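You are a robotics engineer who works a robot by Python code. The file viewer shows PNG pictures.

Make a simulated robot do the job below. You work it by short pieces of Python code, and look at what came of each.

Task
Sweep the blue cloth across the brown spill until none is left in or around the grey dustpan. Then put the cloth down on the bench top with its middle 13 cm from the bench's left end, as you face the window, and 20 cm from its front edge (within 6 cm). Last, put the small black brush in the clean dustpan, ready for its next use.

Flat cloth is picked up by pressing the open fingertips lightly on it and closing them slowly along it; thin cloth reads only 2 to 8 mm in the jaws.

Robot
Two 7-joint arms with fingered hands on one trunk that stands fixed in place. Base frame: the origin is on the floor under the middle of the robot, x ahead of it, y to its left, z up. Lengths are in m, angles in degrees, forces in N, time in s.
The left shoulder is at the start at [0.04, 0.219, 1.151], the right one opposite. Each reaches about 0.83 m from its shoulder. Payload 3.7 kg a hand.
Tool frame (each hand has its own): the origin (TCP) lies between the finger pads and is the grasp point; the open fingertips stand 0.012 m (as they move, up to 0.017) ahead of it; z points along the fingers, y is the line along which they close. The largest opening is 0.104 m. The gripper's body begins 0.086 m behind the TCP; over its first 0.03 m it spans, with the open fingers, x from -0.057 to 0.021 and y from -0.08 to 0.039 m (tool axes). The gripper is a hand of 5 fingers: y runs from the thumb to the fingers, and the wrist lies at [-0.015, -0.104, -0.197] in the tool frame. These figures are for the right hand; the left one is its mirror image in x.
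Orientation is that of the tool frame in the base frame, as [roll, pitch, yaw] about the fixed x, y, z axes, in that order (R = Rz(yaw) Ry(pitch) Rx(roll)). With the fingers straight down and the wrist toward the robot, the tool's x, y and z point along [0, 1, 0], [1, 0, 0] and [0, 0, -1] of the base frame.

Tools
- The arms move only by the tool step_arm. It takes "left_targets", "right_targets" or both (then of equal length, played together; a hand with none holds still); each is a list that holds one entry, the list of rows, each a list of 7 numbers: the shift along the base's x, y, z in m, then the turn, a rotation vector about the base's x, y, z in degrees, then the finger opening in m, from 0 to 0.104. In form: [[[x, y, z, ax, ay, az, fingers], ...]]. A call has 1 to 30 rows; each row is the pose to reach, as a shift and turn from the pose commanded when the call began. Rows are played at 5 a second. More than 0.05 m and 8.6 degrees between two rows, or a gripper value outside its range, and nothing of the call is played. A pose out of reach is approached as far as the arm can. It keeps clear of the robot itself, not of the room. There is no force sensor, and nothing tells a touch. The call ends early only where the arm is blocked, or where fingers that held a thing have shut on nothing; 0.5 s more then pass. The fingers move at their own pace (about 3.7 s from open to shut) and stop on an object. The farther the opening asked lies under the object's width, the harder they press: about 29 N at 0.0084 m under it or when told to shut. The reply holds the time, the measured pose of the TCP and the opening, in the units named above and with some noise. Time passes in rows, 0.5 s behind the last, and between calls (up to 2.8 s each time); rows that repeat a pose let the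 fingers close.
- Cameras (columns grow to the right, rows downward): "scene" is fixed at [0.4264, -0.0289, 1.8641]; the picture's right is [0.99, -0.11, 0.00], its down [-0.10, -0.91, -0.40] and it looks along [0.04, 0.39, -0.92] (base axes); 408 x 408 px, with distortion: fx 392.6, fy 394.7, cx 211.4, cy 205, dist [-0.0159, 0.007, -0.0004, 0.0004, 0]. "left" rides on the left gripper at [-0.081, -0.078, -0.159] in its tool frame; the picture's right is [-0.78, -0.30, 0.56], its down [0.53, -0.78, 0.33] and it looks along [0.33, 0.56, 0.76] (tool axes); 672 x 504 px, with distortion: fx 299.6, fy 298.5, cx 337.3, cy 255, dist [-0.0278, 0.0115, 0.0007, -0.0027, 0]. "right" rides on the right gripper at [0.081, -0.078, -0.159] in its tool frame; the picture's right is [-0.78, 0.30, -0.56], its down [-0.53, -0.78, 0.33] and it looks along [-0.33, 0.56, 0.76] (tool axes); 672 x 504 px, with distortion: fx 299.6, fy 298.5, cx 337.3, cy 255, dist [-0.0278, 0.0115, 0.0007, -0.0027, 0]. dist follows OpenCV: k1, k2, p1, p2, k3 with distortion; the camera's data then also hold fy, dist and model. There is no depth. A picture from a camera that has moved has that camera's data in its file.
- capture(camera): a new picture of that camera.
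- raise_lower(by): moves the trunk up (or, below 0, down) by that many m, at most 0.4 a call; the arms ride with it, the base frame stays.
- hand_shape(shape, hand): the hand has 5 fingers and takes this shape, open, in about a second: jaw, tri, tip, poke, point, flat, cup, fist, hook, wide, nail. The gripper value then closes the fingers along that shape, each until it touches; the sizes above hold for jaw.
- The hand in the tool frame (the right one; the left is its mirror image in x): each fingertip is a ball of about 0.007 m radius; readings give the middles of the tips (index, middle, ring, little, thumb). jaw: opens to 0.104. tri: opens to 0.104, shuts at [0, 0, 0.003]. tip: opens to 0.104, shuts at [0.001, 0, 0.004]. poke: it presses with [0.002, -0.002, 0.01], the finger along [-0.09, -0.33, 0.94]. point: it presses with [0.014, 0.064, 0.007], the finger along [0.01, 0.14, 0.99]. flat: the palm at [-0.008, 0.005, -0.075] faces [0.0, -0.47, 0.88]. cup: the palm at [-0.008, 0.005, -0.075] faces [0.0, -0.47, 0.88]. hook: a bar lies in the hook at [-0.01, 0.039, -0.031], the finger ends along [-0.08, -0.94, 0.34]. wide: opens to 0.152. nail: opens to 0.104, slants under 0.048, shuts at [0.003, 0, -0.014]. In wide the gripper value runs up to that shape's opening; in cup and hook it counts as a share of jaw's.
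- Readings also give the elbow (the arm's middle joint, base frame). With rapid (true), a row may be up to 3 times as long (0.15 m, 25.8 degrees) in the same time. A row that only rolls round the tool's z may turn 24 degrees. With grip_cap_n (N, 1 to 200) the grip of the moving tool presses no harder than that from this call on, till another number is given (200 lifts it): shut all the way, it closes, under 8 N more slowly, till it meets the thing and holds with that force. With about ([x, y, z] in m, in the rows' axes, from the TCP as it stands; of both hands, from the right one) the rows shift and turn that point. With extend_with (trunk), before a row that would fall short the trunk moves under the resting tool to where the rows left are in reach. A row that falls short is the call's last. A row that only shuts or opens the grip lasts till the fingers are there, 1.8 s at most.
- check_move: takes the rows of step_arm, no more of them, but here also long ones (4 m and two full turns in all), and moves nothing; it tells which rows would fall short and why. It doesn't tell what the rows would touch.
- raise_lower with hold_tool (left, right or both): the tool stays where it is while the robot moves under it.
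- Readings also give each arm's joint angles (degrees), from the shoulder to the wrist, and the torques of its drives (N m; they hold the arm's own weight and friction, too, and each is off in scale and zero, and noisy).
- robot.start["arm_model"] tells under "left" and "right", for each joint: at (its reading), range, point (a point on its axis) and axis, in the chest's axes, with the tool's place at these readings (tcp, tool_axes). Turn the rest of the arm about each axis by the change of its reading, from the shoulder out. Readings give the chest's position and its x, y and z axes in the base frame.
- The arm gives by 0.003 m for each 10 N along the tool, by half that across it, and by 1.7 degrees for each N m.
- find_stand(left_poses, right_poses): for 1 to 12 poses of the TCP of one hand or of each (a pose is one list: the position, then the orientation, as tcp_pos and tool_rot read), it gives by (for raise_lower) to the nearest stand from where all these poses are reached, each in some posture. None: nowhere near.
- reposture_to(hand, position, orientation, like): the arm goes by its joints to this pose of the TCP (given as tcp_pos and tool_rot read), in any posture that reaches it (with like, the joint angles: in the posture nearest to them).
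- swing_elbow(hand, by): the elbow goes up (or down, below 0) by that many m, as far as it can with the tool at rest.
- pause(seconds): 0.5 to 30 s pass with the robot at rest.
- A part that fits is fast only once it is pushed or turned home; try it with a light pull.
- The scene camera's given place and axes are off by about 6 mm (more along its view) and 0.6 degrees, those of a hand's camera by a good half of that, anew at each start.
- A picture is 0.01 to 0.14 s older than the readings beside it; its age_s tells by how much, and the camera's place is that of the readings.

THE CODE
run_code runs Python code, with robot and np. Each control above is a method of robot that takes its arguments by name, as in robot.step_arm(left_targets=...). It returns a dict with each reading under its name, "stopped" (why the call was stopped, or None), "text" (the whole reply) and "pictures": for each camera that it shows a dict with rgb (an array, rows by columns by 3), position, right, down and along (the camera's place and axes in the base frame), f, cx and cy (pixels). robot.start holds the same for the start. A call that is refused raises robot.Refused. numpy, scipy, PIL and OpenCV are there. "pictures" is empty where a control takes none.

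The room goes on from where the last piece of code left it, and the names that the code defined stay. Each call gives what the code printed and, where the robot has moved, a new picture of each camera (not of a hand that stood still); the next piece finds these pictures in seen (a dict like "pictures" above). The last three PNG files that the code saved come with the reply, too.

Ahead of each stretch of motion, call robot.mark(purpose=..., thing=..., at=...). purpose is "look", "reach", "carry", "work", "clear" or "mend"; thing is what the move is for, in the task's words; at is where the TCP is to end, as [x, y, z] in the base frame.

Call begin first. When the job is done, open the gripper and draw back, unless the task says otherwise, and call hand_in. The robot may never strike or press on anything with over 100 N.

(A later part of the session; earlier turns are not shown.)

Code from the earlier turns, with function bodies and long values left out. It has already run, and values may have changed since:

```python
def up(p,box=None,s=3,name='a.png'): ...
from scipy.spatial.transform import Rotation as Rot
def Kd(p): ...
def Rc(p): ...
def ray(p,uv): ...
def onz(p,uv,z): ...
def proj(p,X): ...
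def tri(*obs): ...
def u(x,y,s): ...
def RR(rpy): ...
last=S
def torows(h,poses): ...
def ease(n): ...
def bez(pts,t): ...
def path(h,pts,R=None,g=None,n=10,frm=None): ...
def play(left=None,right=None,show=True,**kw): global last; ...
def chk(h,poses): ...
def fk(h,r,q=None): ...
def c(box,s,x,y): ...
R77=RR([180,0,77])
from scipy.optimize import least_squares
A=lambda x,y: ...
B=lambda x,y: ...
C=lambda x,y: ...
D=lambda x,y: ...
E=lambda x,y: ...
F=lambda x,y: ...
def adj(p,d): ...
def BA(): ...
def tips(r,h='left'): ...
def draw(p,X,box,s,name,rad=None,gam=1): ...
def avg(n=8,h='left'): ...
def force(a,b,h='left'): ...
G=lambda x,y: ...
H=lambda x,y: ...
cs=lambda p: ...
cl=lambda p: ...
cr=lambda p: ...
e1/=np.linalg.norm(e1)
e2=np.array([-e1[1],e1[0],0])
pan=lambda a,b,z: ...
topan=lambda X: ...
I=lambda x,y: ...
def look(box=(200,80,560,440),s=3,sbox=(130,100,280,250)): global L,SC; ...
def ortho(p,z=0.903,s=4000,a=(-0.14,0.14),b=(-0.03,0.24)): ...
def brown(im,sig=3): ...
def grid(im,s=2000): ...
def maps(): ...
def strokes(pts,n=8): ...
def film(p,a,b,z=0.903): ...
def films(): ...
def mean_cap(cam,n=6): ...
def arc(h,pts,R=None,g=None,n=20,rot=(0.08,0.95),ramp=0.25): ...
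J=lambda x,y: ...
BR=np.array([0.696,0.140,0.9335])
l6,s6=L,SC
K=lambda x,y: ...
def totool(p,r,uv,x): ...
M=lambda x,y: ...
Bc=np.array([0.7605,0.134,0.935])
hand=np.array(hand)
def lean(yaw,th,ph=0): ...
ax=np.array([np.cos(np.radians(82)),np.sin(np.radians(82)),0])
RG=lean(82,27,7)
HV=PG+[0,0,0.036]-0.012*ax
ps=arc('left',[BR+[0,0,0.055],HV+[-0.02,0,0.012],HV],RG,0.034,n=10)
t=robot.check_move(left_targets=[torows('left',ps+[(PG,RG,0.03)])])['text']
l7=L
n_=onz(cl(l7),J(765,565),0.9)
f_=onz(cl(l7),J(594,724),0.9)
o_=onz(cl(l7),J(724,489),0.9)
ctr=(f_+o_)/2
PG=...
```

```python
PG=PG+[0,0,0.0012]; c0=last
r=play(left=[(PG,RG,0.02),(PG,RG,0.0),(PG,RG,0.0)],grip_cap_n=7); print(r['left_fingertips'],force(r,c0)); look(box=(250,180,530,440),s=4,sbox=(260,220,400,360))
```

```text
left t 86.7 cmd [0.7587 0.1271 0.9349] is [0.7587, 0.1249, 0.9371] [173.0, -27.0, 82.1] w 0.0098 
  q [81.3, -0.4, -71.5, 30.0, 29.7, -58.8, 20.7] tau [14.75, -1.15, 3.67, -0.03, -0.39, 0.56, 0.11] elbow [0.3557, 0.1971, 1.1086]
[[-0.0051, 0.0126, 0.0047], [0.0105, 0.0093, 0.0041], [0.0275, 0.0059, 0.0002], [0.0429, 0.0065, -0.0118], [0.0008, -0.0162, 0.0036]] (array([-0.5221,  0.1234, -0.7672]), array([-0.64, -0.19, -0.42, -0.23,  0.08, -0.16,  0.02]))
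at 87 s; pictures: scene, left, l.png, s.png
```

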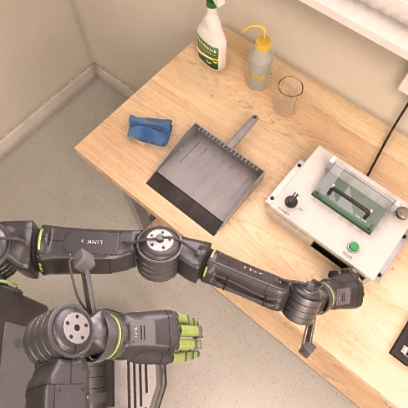

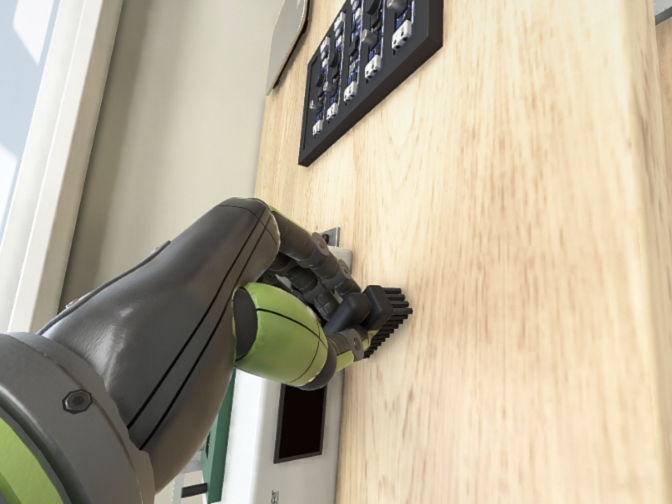

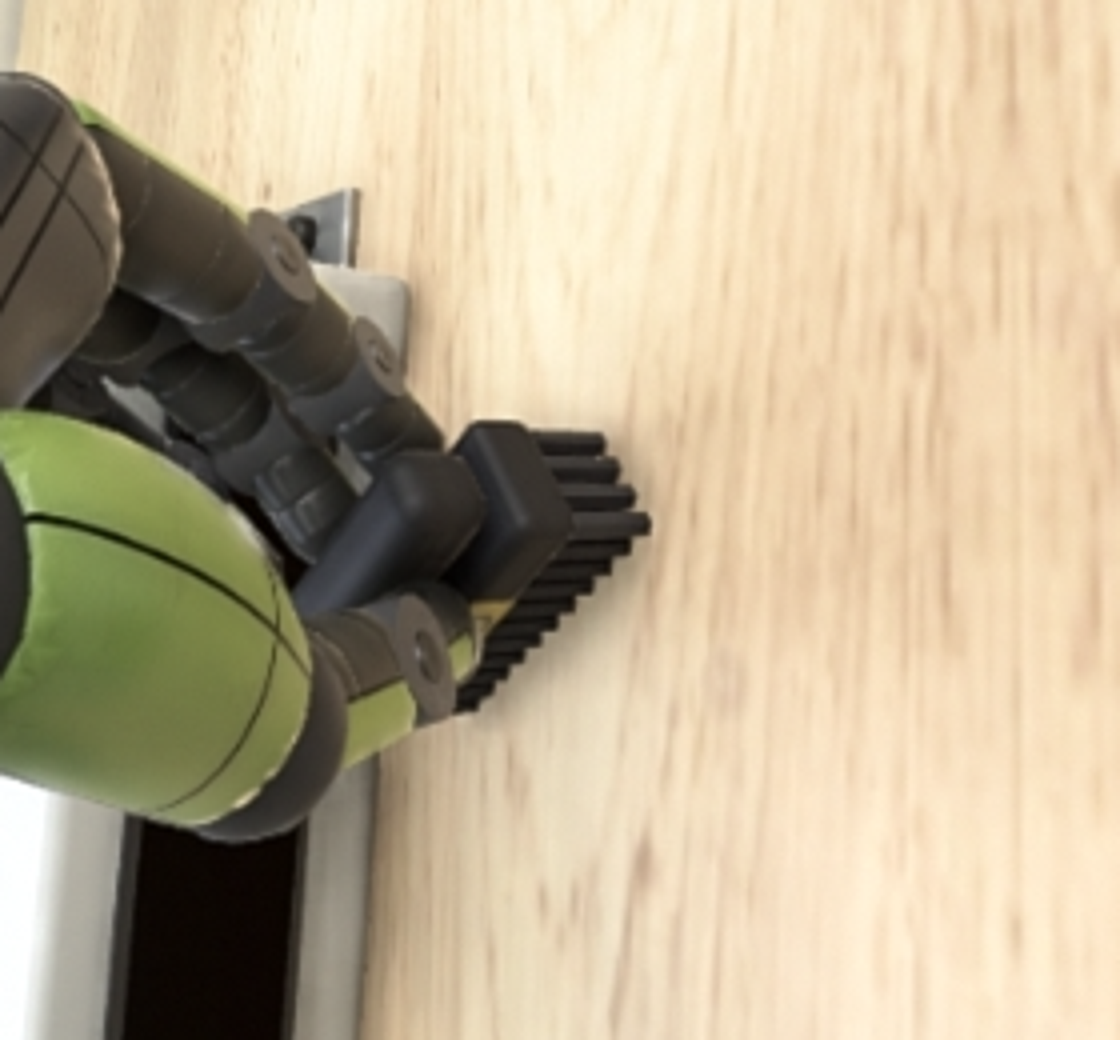

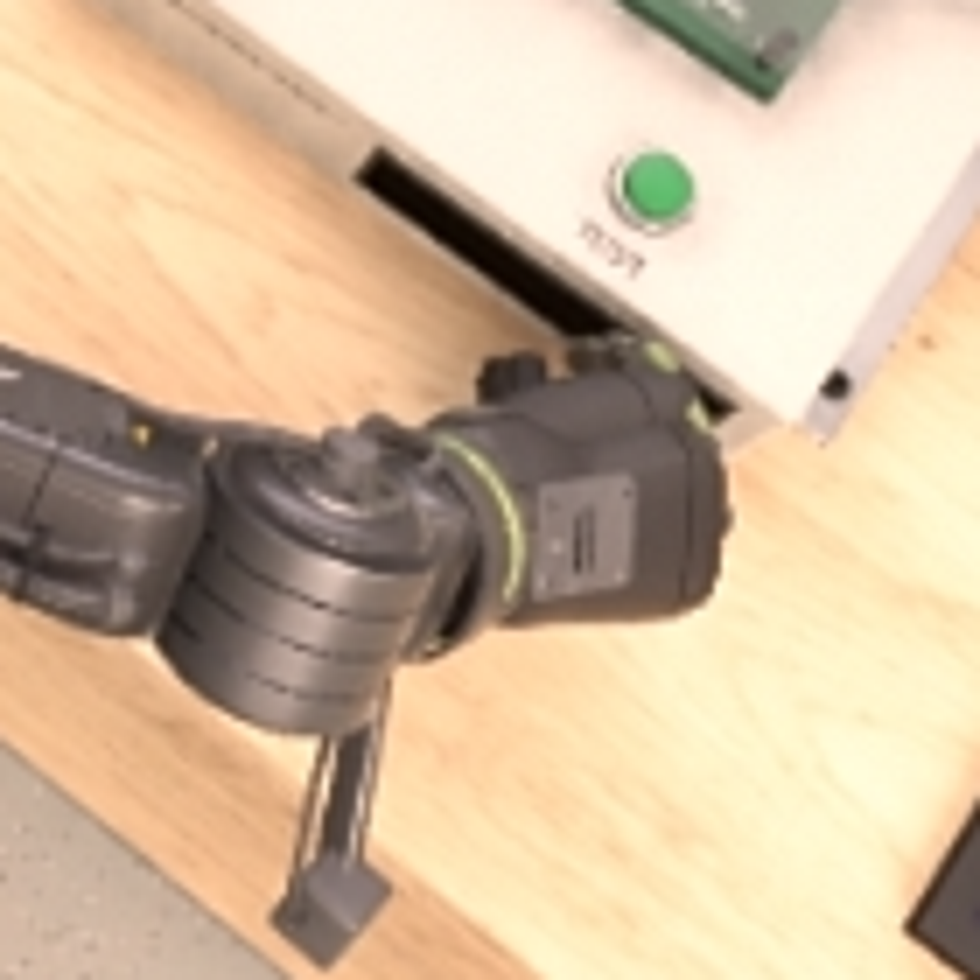

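```python
lg,rg=L,last
RP=lean(128,27,3); PP=pan(0.009,0.125,0.956)
ps=arc('left',[PG+[-0.012,-0.012,0.09],pan(0.36,0.06,1.03),pan(0.03,0.12,1.05),PP+[0,0,0.07],PP],RP,None,n=22)
print(np.array([topan(p) for p,_,_ in ps]))
t=robot.check_move(left_targets=[torows('left',ps+[(PP-[0,0,0.02],RP,0.0)])])['text']; print(t)
if 'every row' in t:
    robot.mark(purpose='carry',thing='small black brush',at=[float(v) for v in PP-[0,0,0.018]])
    r=play(left=ps); print(r['left_fingertips']); look(box=(250,180,530,440),s=4)
    rr=robot.capture(camera='right')['pictures']['right']; up(rr,None,1.5,'r.png')
```

```text
[[0.4363 0.0828 0.9377]
 [0.4358 0.0812 0.946 ]
 [0.4331 0.0787 0.9596]
 [0.4242 0.0757 0.9769]
 [0.4051 0.0739 0.9933]
 [0.3768 0.0742 1.0061]
 [0.3469 0.0761 1.0143]
 [0.3164 0.0788 1.02  ]
 [0.2858 0.0822 1.0241]
 [0.2551 0.0859 1.027 ]
 [0.2243 0.09   1.0289]
 [0.1936 0.0944 1.0298]
 [0.1628 0.0989 1.0298]
 [0.1321 0.1037 1.0286]
 [0.1015 0.1087 1.026 ]
 [0.0713 0.1137 1.0211]
 [0.042  0.1188 1.0121]
 [0.0213 0.1226 0.9982]
 [0.0117 0.1245 0.9812]
 [0.0093 0.1249 0.9673]
 [0.009  0.125  0.9588]
 [0.009  0.125  0.956 ]]
every row is in reach
left fingertips at the last pose, as now bent (base frame): [[0.5, 0.464, 0.932], [0.487, 0.474, 0.94], [0.476, 0.482, 0.951], [0.472, 0.489, 0.968], [0.473, 0.451, 0.935]]
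left t 92.1 cmd [0.487  0.4595 0.956 ] is [0.4872, 0.4591, 0.9587] [177.1, -26.9, 127.9] w 0.0083 
  q [67.9, 61.5, -63.6, 102.1, 33.6, -105.9, 54.7] tau [9.76, 1.96, 9.29, -1.14, -0.69, -0.15, 0.07] elbow [0.2006, 0.4902, 1.0981]
[[-0.0058, 0.0115, 0.0038], [0.0112, 0.0084, 0.0047], [0.0285, 0.0046, 0.0005], [0.0419, 0.0061, -0.0126], [0.0002, -0.015, 0.003]]
at 92 s; pictures: scene, left, l.png, s.png, r.png
```

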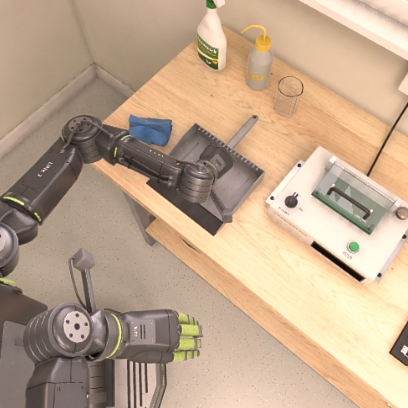

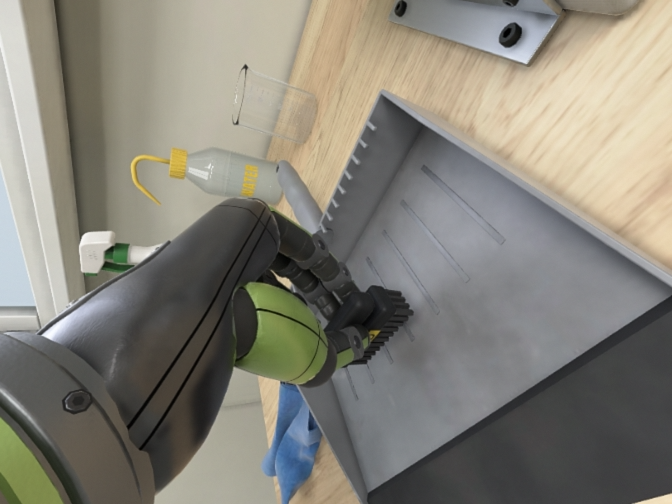

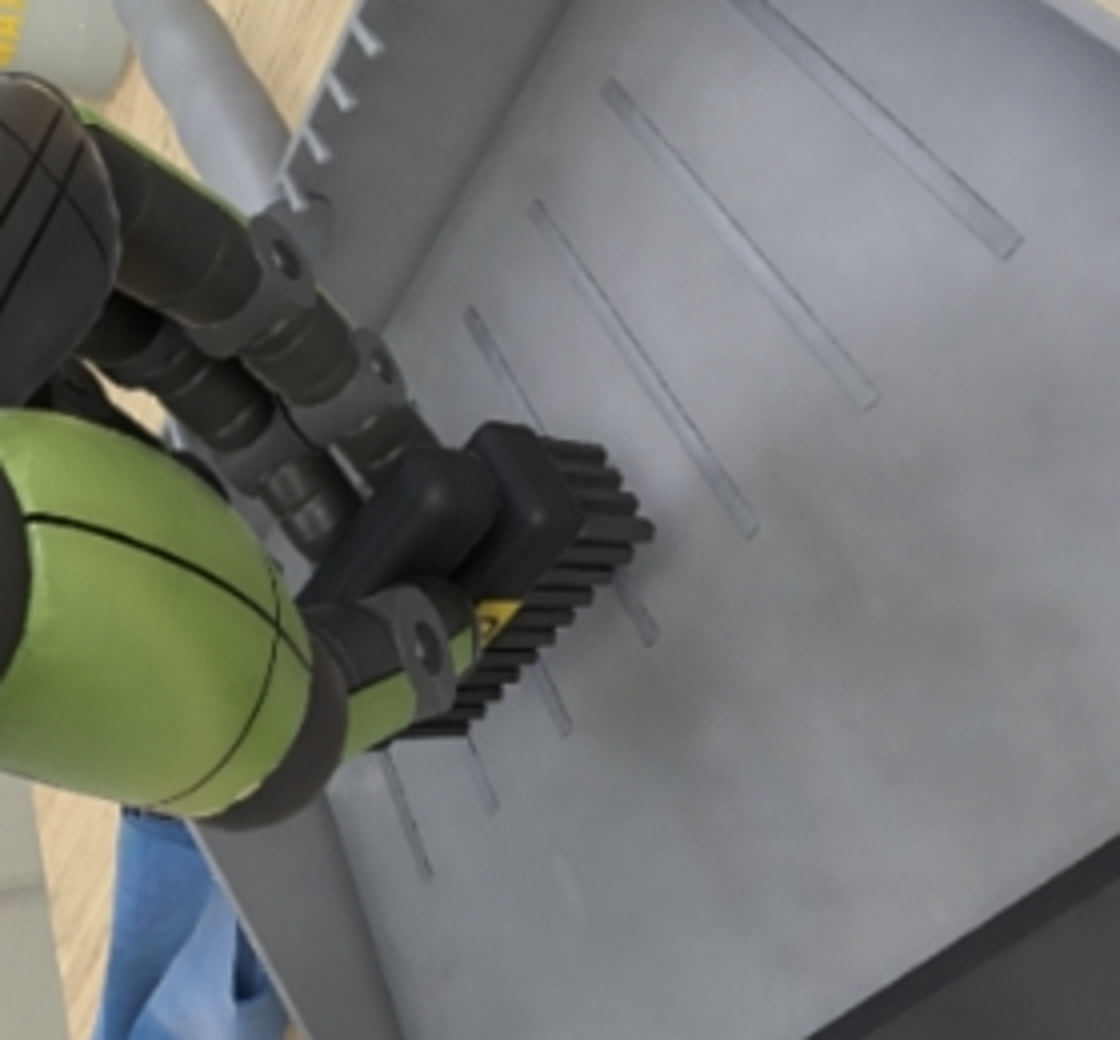

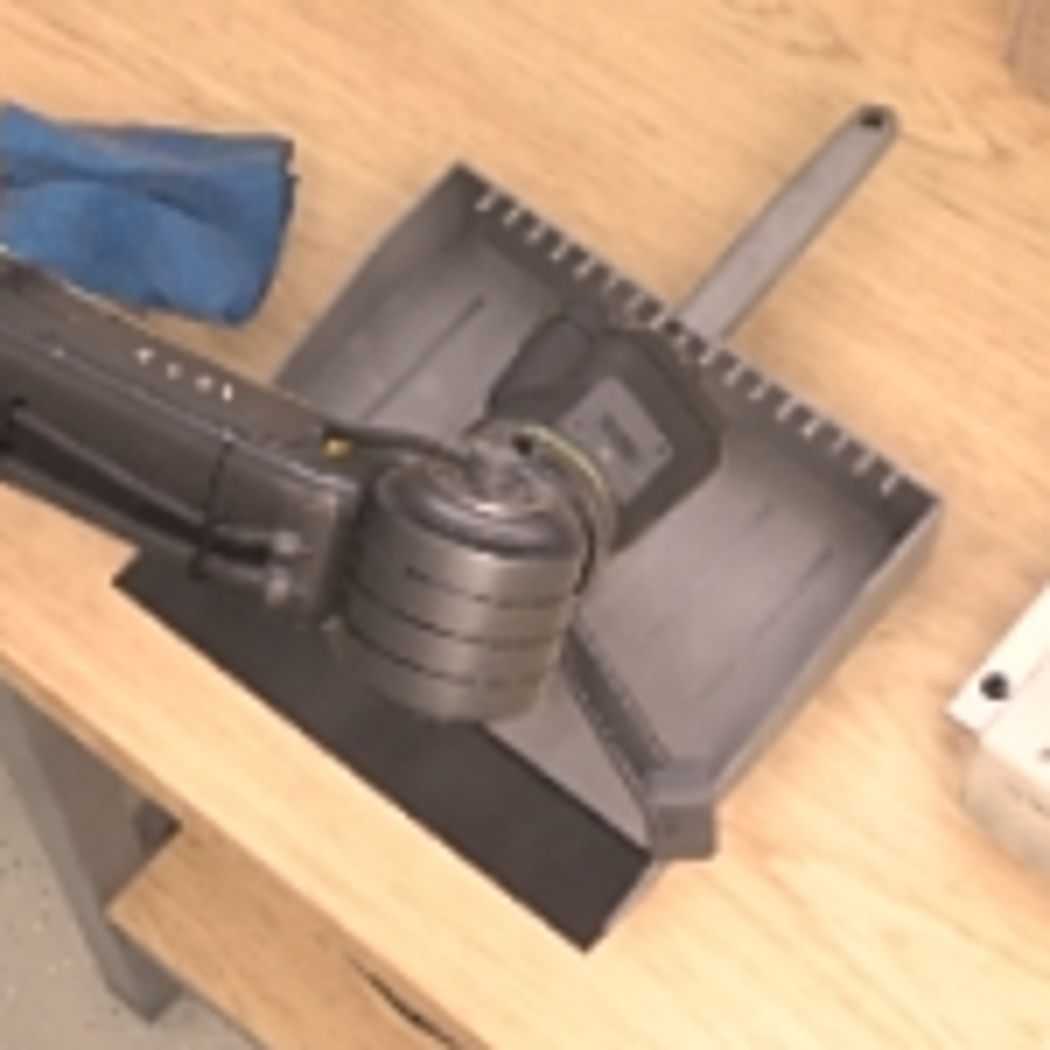

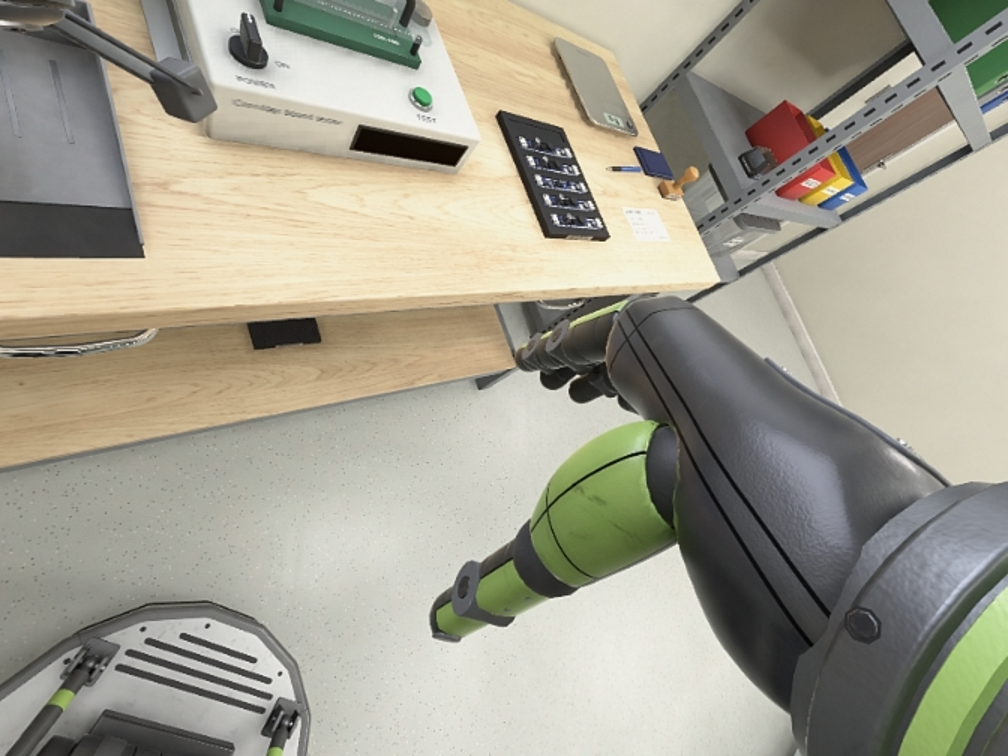

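```python
mod=np.array([[0.7484,0.1075,0.9],[0.7540,0.164,0.9],[0.7648,0.106,0.9],[0.7532,0.1074,0.9441],[0.7468,0.1053,0.9271]])
piv=np.array([0.7587,0.128,0.933])
def bpose(p,r,uvs):
    p=cl(p); R=RR(r['left_tool_rot']); R0=R*RG.inv(); t0=np.array(r['left_tcp_pos'])+R.apply([0,-0.002,0.004])
    def f(x):
        X=(Rot.from_rotvec(x[:3])*R0).apply(mod-piv)+t0+x[3:]
        return np.r_[(proj(p,X)-uvs).ravel()/0.5,x[3:]/0.002]
    s=least_squares(f,np.zeros(6)); Rb=Rot.from_rotvec(s.x[:3])*R0; X=Rb.apply(mod-piv)+t0+s.x[3:]
    print('res',s.fun.round(1),'up',Rb.apply([0,0,1]),'tilt',np.degrees(np.arccos(Rb.apply([0,0,1])[2])),'z',X[:3,2]); return Rb,X
bpose(lg,rg,np.array([J(649,522),J(478,706),J(604,441),J(410,490),J(522,510)]))
Rb,Xb=bpose(L,last,np.array([J(652,530),J(467,730),J(604,453),J(432,492),J(537,515)]))
upv=Rb.apply([0,0,1]); print(upv@e1,upv@e2)
```

```text
res [-0.  -1.1 -0.3  0.2  0.   0.1 -1.8 -1.1  2.   1.8  0.5  1.2 -1. ] up [-0.0432 -0.013   0.999 ] tilt 2.5844514511930874 z [0.8977 0.8986 0.8984]
res [ 0.1 -0.4 -0.1 -0.3 -0.8  0.5 -2.5 -1.1  3.   1.1 -1.2  0.2 -1.6] up [ 0.0684 -0.0857  0.994 ] tilt 6.294045818761191 z [0.9166 0.9228 0.9169]
0.10898123339372169 -0.011918509883122121
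at 92 s; pictures: none, as the robot has not moved
```

```python
k=np.cross(upv,[0,0,1]); Q=Rot.from_rotvec(k/np.linalg.norm(k)*np.arccos(upv[2])*0.9)
tcp=np.array(last['left_tcp_pos']); zb=(Q.apply(Xb[:3]-tcp)+tcp)[:,2]+0.002; print(zb)
RP2=Q*RP; PD=PP-[0,0,zb.mean()-0.903+0.0003]; print(PD)
c0=last
r=play(left=path('left',[PD],RP2,n=6)); print(r['left_fingertips'],force(r,c0)); look(box=(250,180,530,440),s=4)
```

```text
[0.9203 0.9209 0.9203]
[0.487  0.4595 0.9382]
left t 93.4 cmd [0.487  0.4595 0.9382] is [0.4862, 0.459, 0.9415] [177.1, -21.7, 127.9] w 0.0084 
  q [64.5, 64.3, -61.8, 103.7, 35.4, -100.6, 58.7] tau [7.52, 2.71, 8.0, -0.7, -0.34, 0.09, 0.12] elbow [0.1839, 0.4956, 1.0948]
[[-0.0058, 0.0115, 0.0038], [0.0112, 0.0084, 0.0047], [0.0285, 0.0046, 0.0005], [0.0419, 0.0061, -0.0126], [0.0002, -0.015, 0.003]] (array([ 0.7118,  0.2674, -4.0232]), array([-2.24,  0.75, -1.29,  0.44,  0.35,  0.24,  0.05]))
at 93 s; pictures: scene, left, l.png, s.png
```

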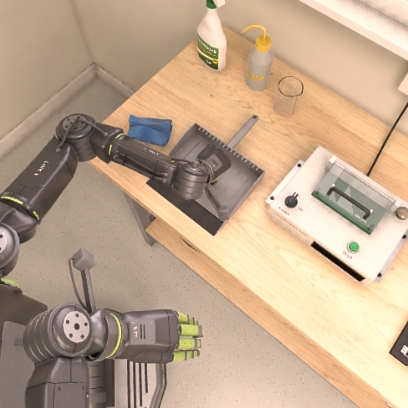

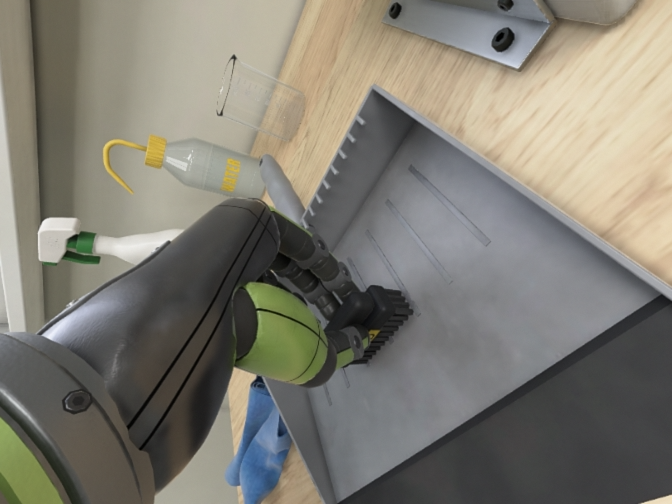

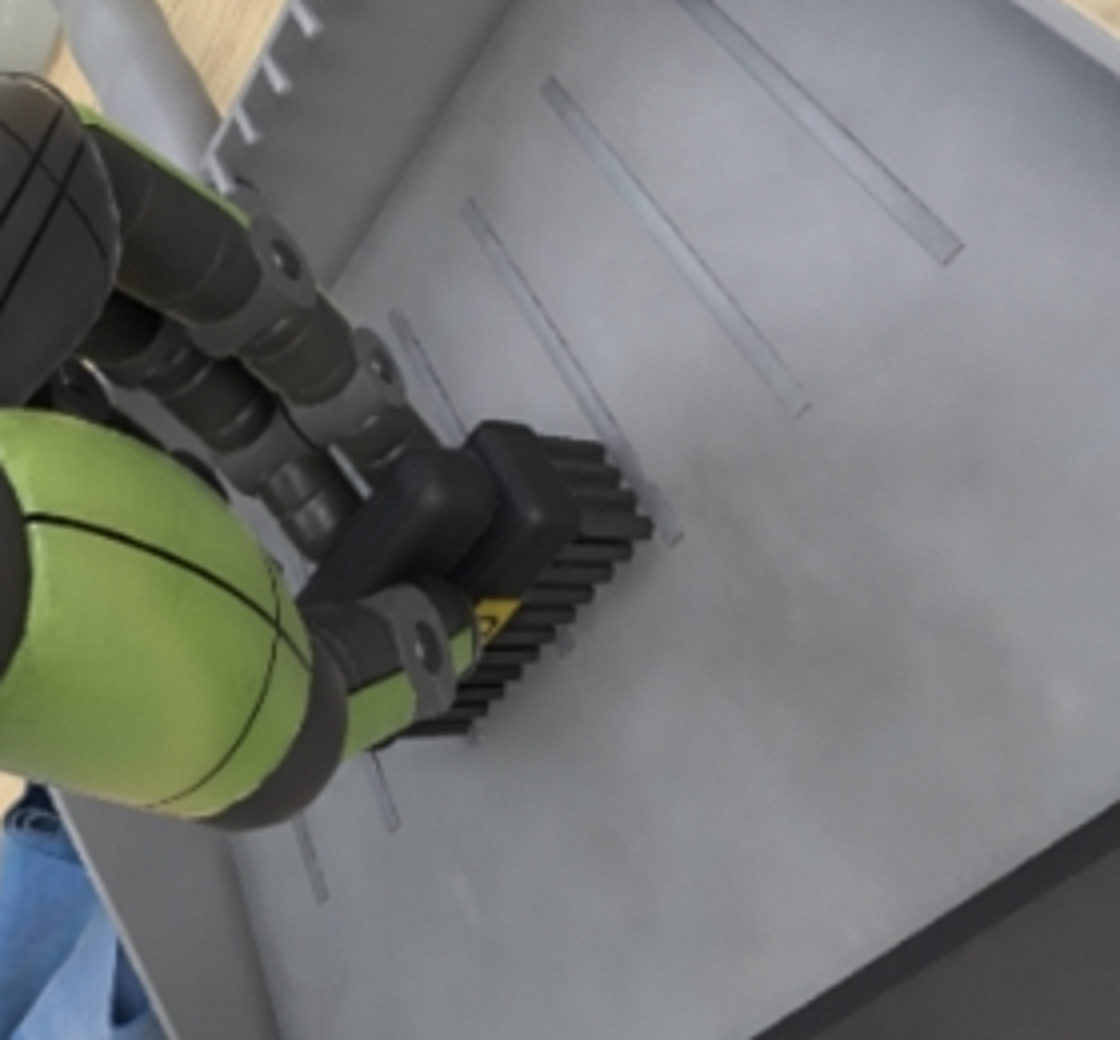

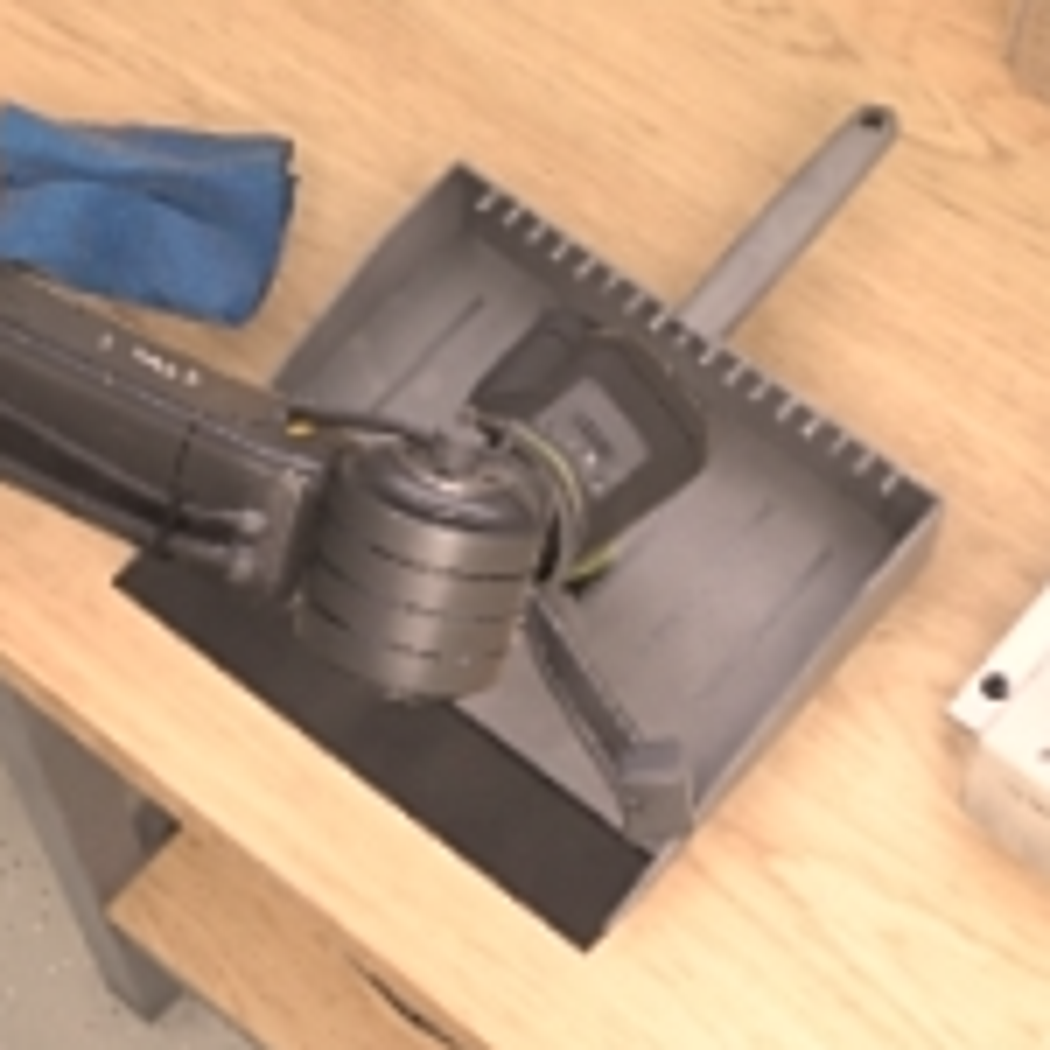

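```python
bpose(L,last,np.array([J(651,528),J(467,728),J(603,452),J(431,492),J(536,514)]))
robot.mark(purpose='clear',thing='small black brush',at=[0.33,0.43,1.12])
r=play(left=[(PD,RP2,g) for g in (0.012,0.018,0.028,0.045)]); look(box=(250,180,530,440),s=4)
```

```text
res [ 0.1 -0.2  0.  -0.2 -0.8  0.2 -2.4 -1.2  3.   1.2 -1.4  0.6 -1.2] up [ 0.0056 -0.013   0.9999] tilt 0.8116351157512167 z [0.902  0.9028 0.9021]
left t 95.4 cmd [0.487  0.4595 0.9382] is [0.4876, 0.4582, 0.9398] [176.8, -21.3, 128.0] w 0.0439 
  q [64.2, 64.4, -61.8, 103.8, 35.3, -100.1, 59.2] tau [9.04, 2.92, 9.29, -0.88, -0.64, 0.05, 0.1] elbow [0.1819, 0.4975, 1.0947]
at 95 s; pictures: scene, left, l.png, s.png
```

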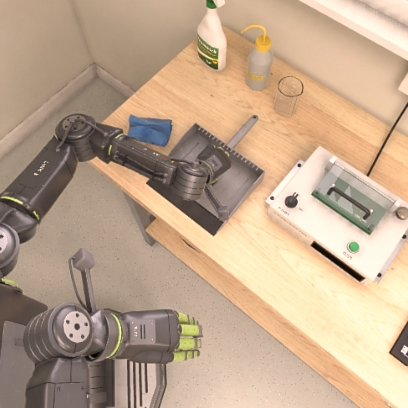

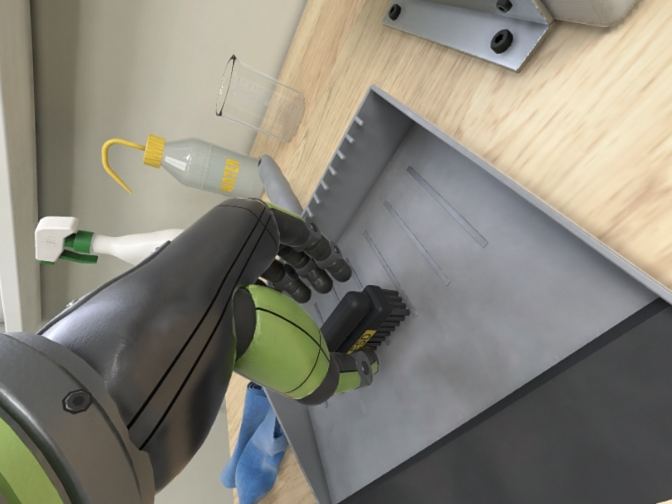

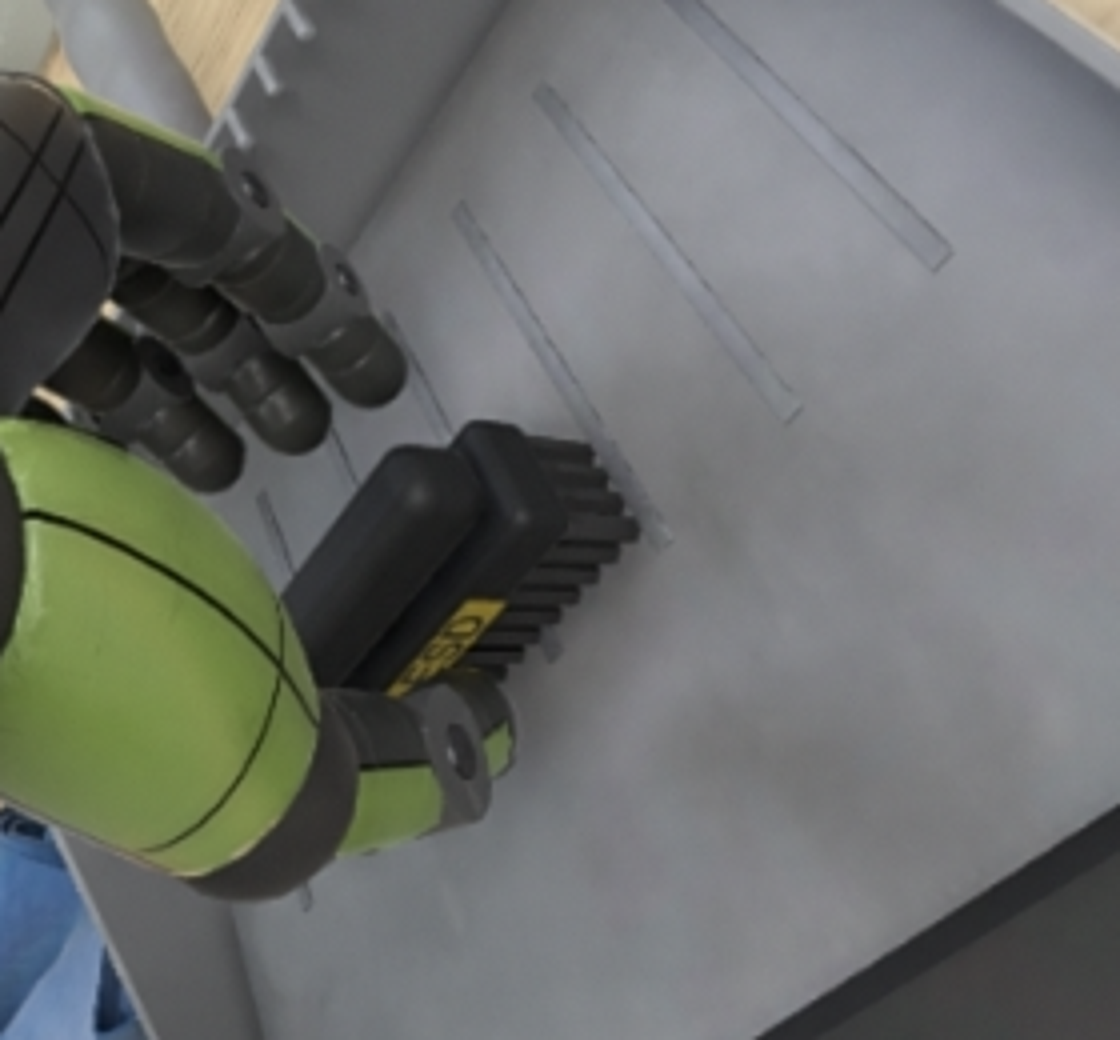

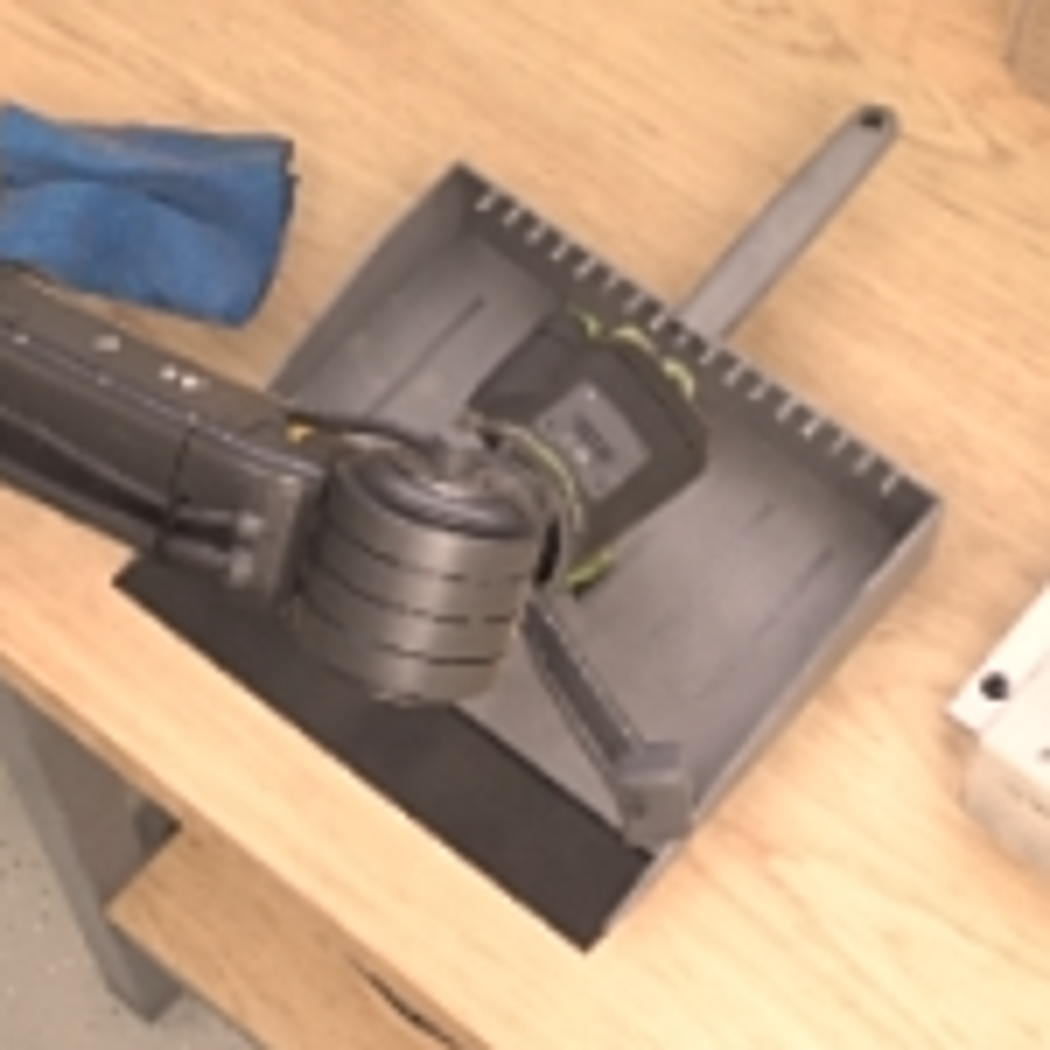

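```python
END=np.array([0.31,0.42,1.16])
ps=arc('left',[PD+[0,0,0.12],[0.45,0.46,1.10],END],RR([180,0,95]),0.104,n=14,rot=(0.1,0.7))
t=robot.check_move(left_targets=[torows('left',ps)])['text']; print(t)
if 'every row' in t:
    robot.mark(purpose='clear',thing='small black brush',at=[float(v) for v in END])
    r=play(left=ps); look(box=(300,200,620,504),s=3,sbox=(110,90,280,250)); maps()
    im=SC['rgb'].astype(int); m=(im[...,2]>im[...,0]+25); m[:100]=0;m[160:]=0;m[:,:115]=0;m[:,185:]=0
    ys,xs=np.nonzero(m); cc=topan(onz(cs(SC),(xs.mean(),ys.mean()),0.908)); print('cloth',len(xs),cc[0]+0.358,cc[1]+0.05)
```

```text
every row is in reach
left fingertips at the last pose, as now bent (base frame): [[0.339, 0.416, 1.158], [0.339, 0.433, 1.158], [0.337, 0.45, 1.162], [0.338, 0.464, 1.174], [0.28, 0.417, 1.159]]
left t 98.9 cmd [0.31 0.42 1.16] is [0.3104, 0.4191, 1.1613] [-179.8, 0.3, 95.1] w 0.104 
  q [82.8, 97.5, -35.2, 120.9, 97.5, -98.1, 30.3] tau [2.16, 0.04, 6.67, -3.41, -0.32, 0.93, 0.07] elbow [0.0118, 0.5349, 1.171]
cloth 243 0.15595516701081183 0.1879056907989794
at 99 s; pictures: scene, left, l.png, s.png, r.png
```

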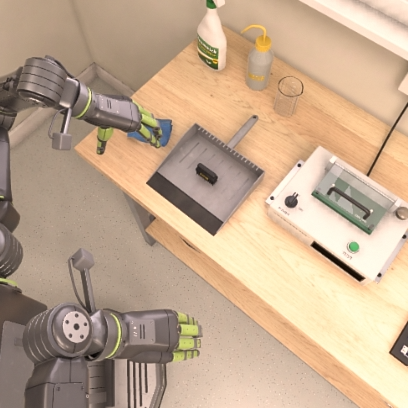

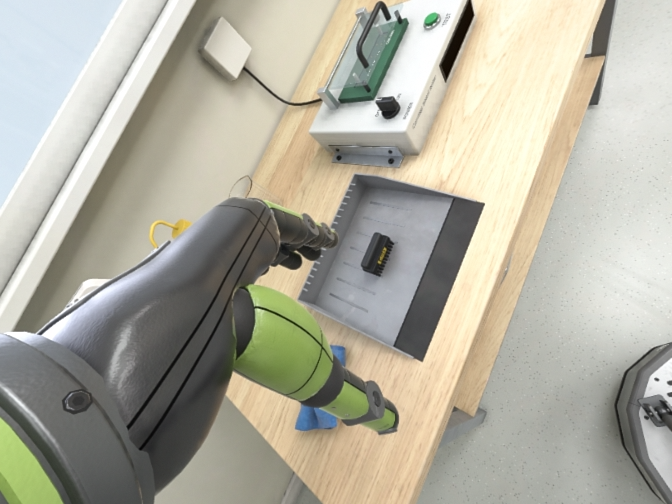

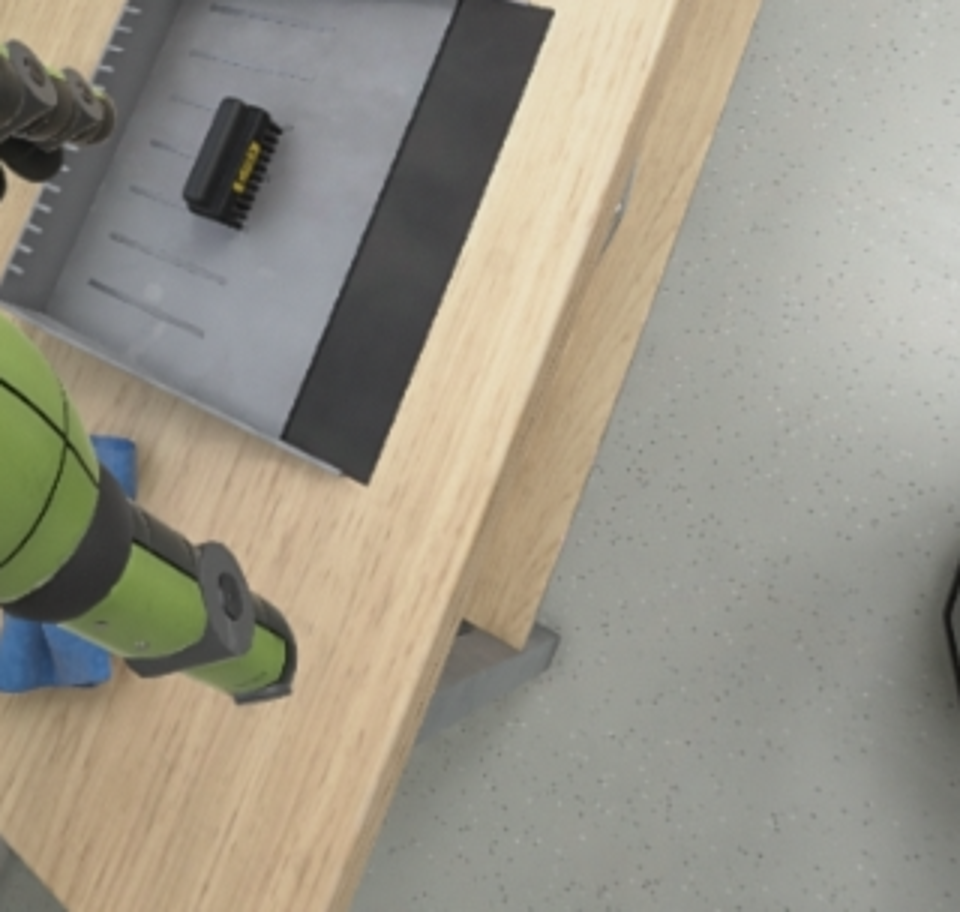

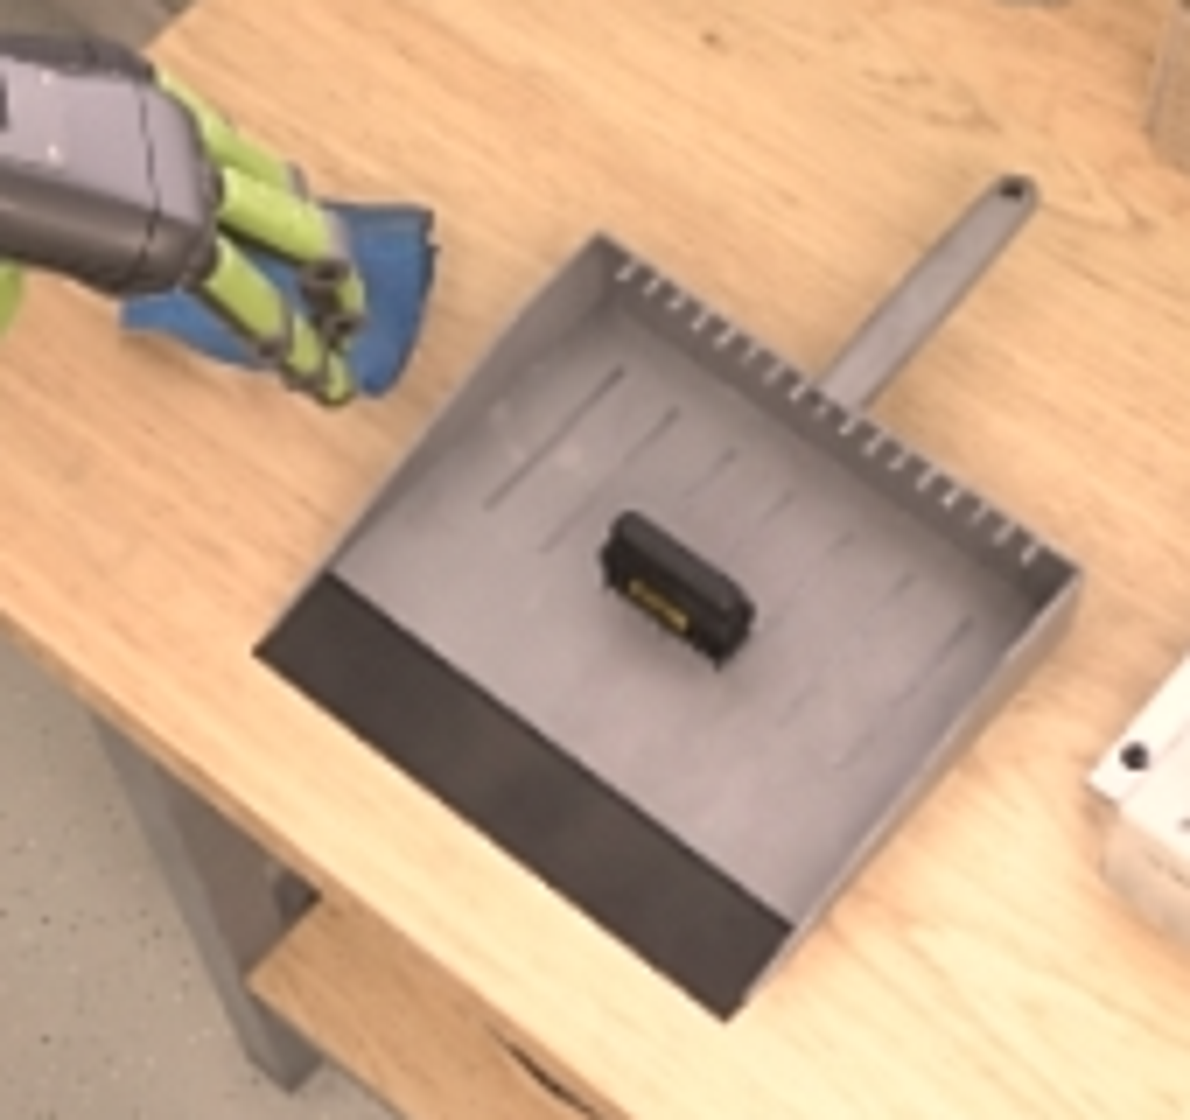

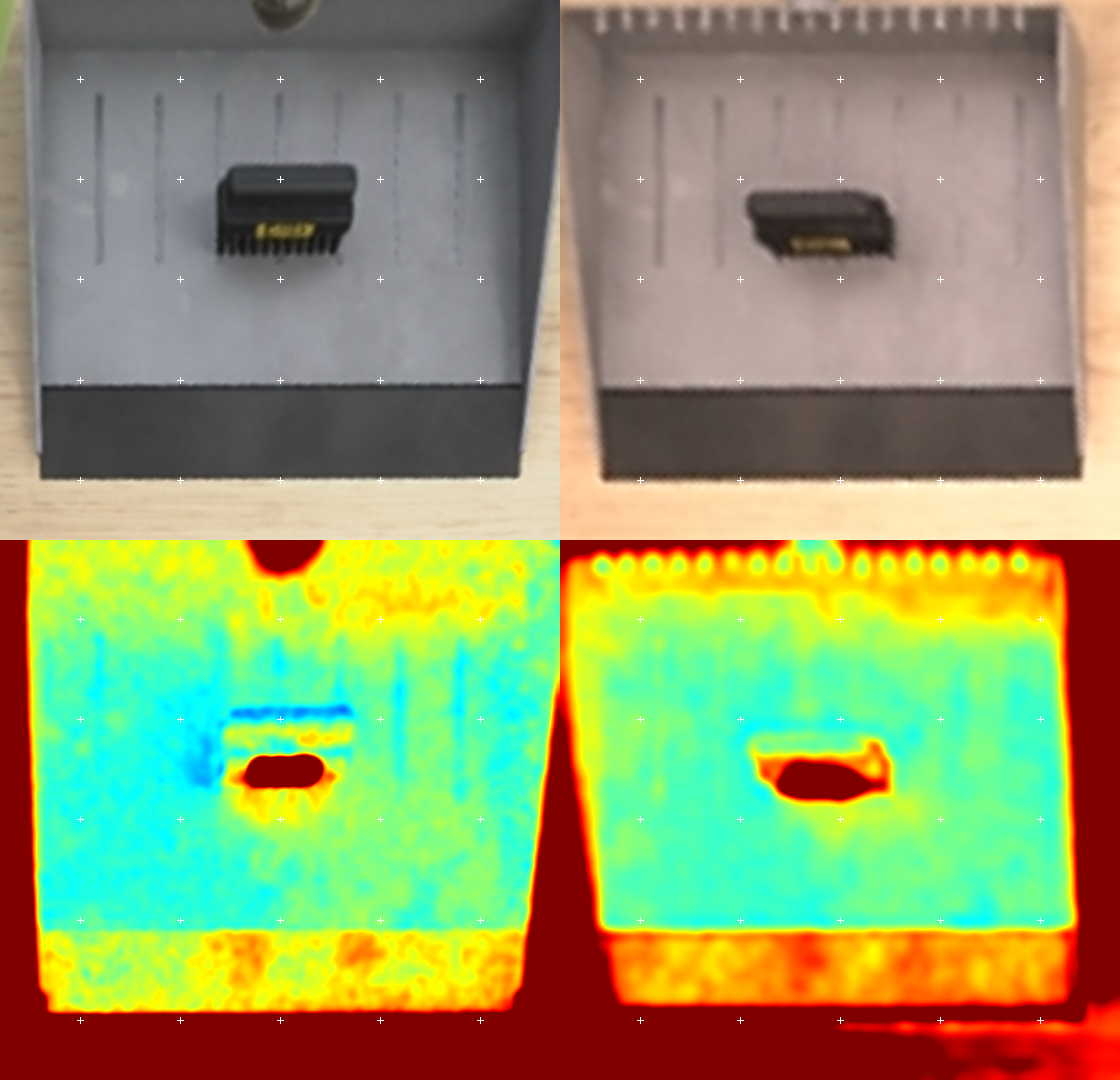

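Request:
hand_in()

```text
Handed in.
```

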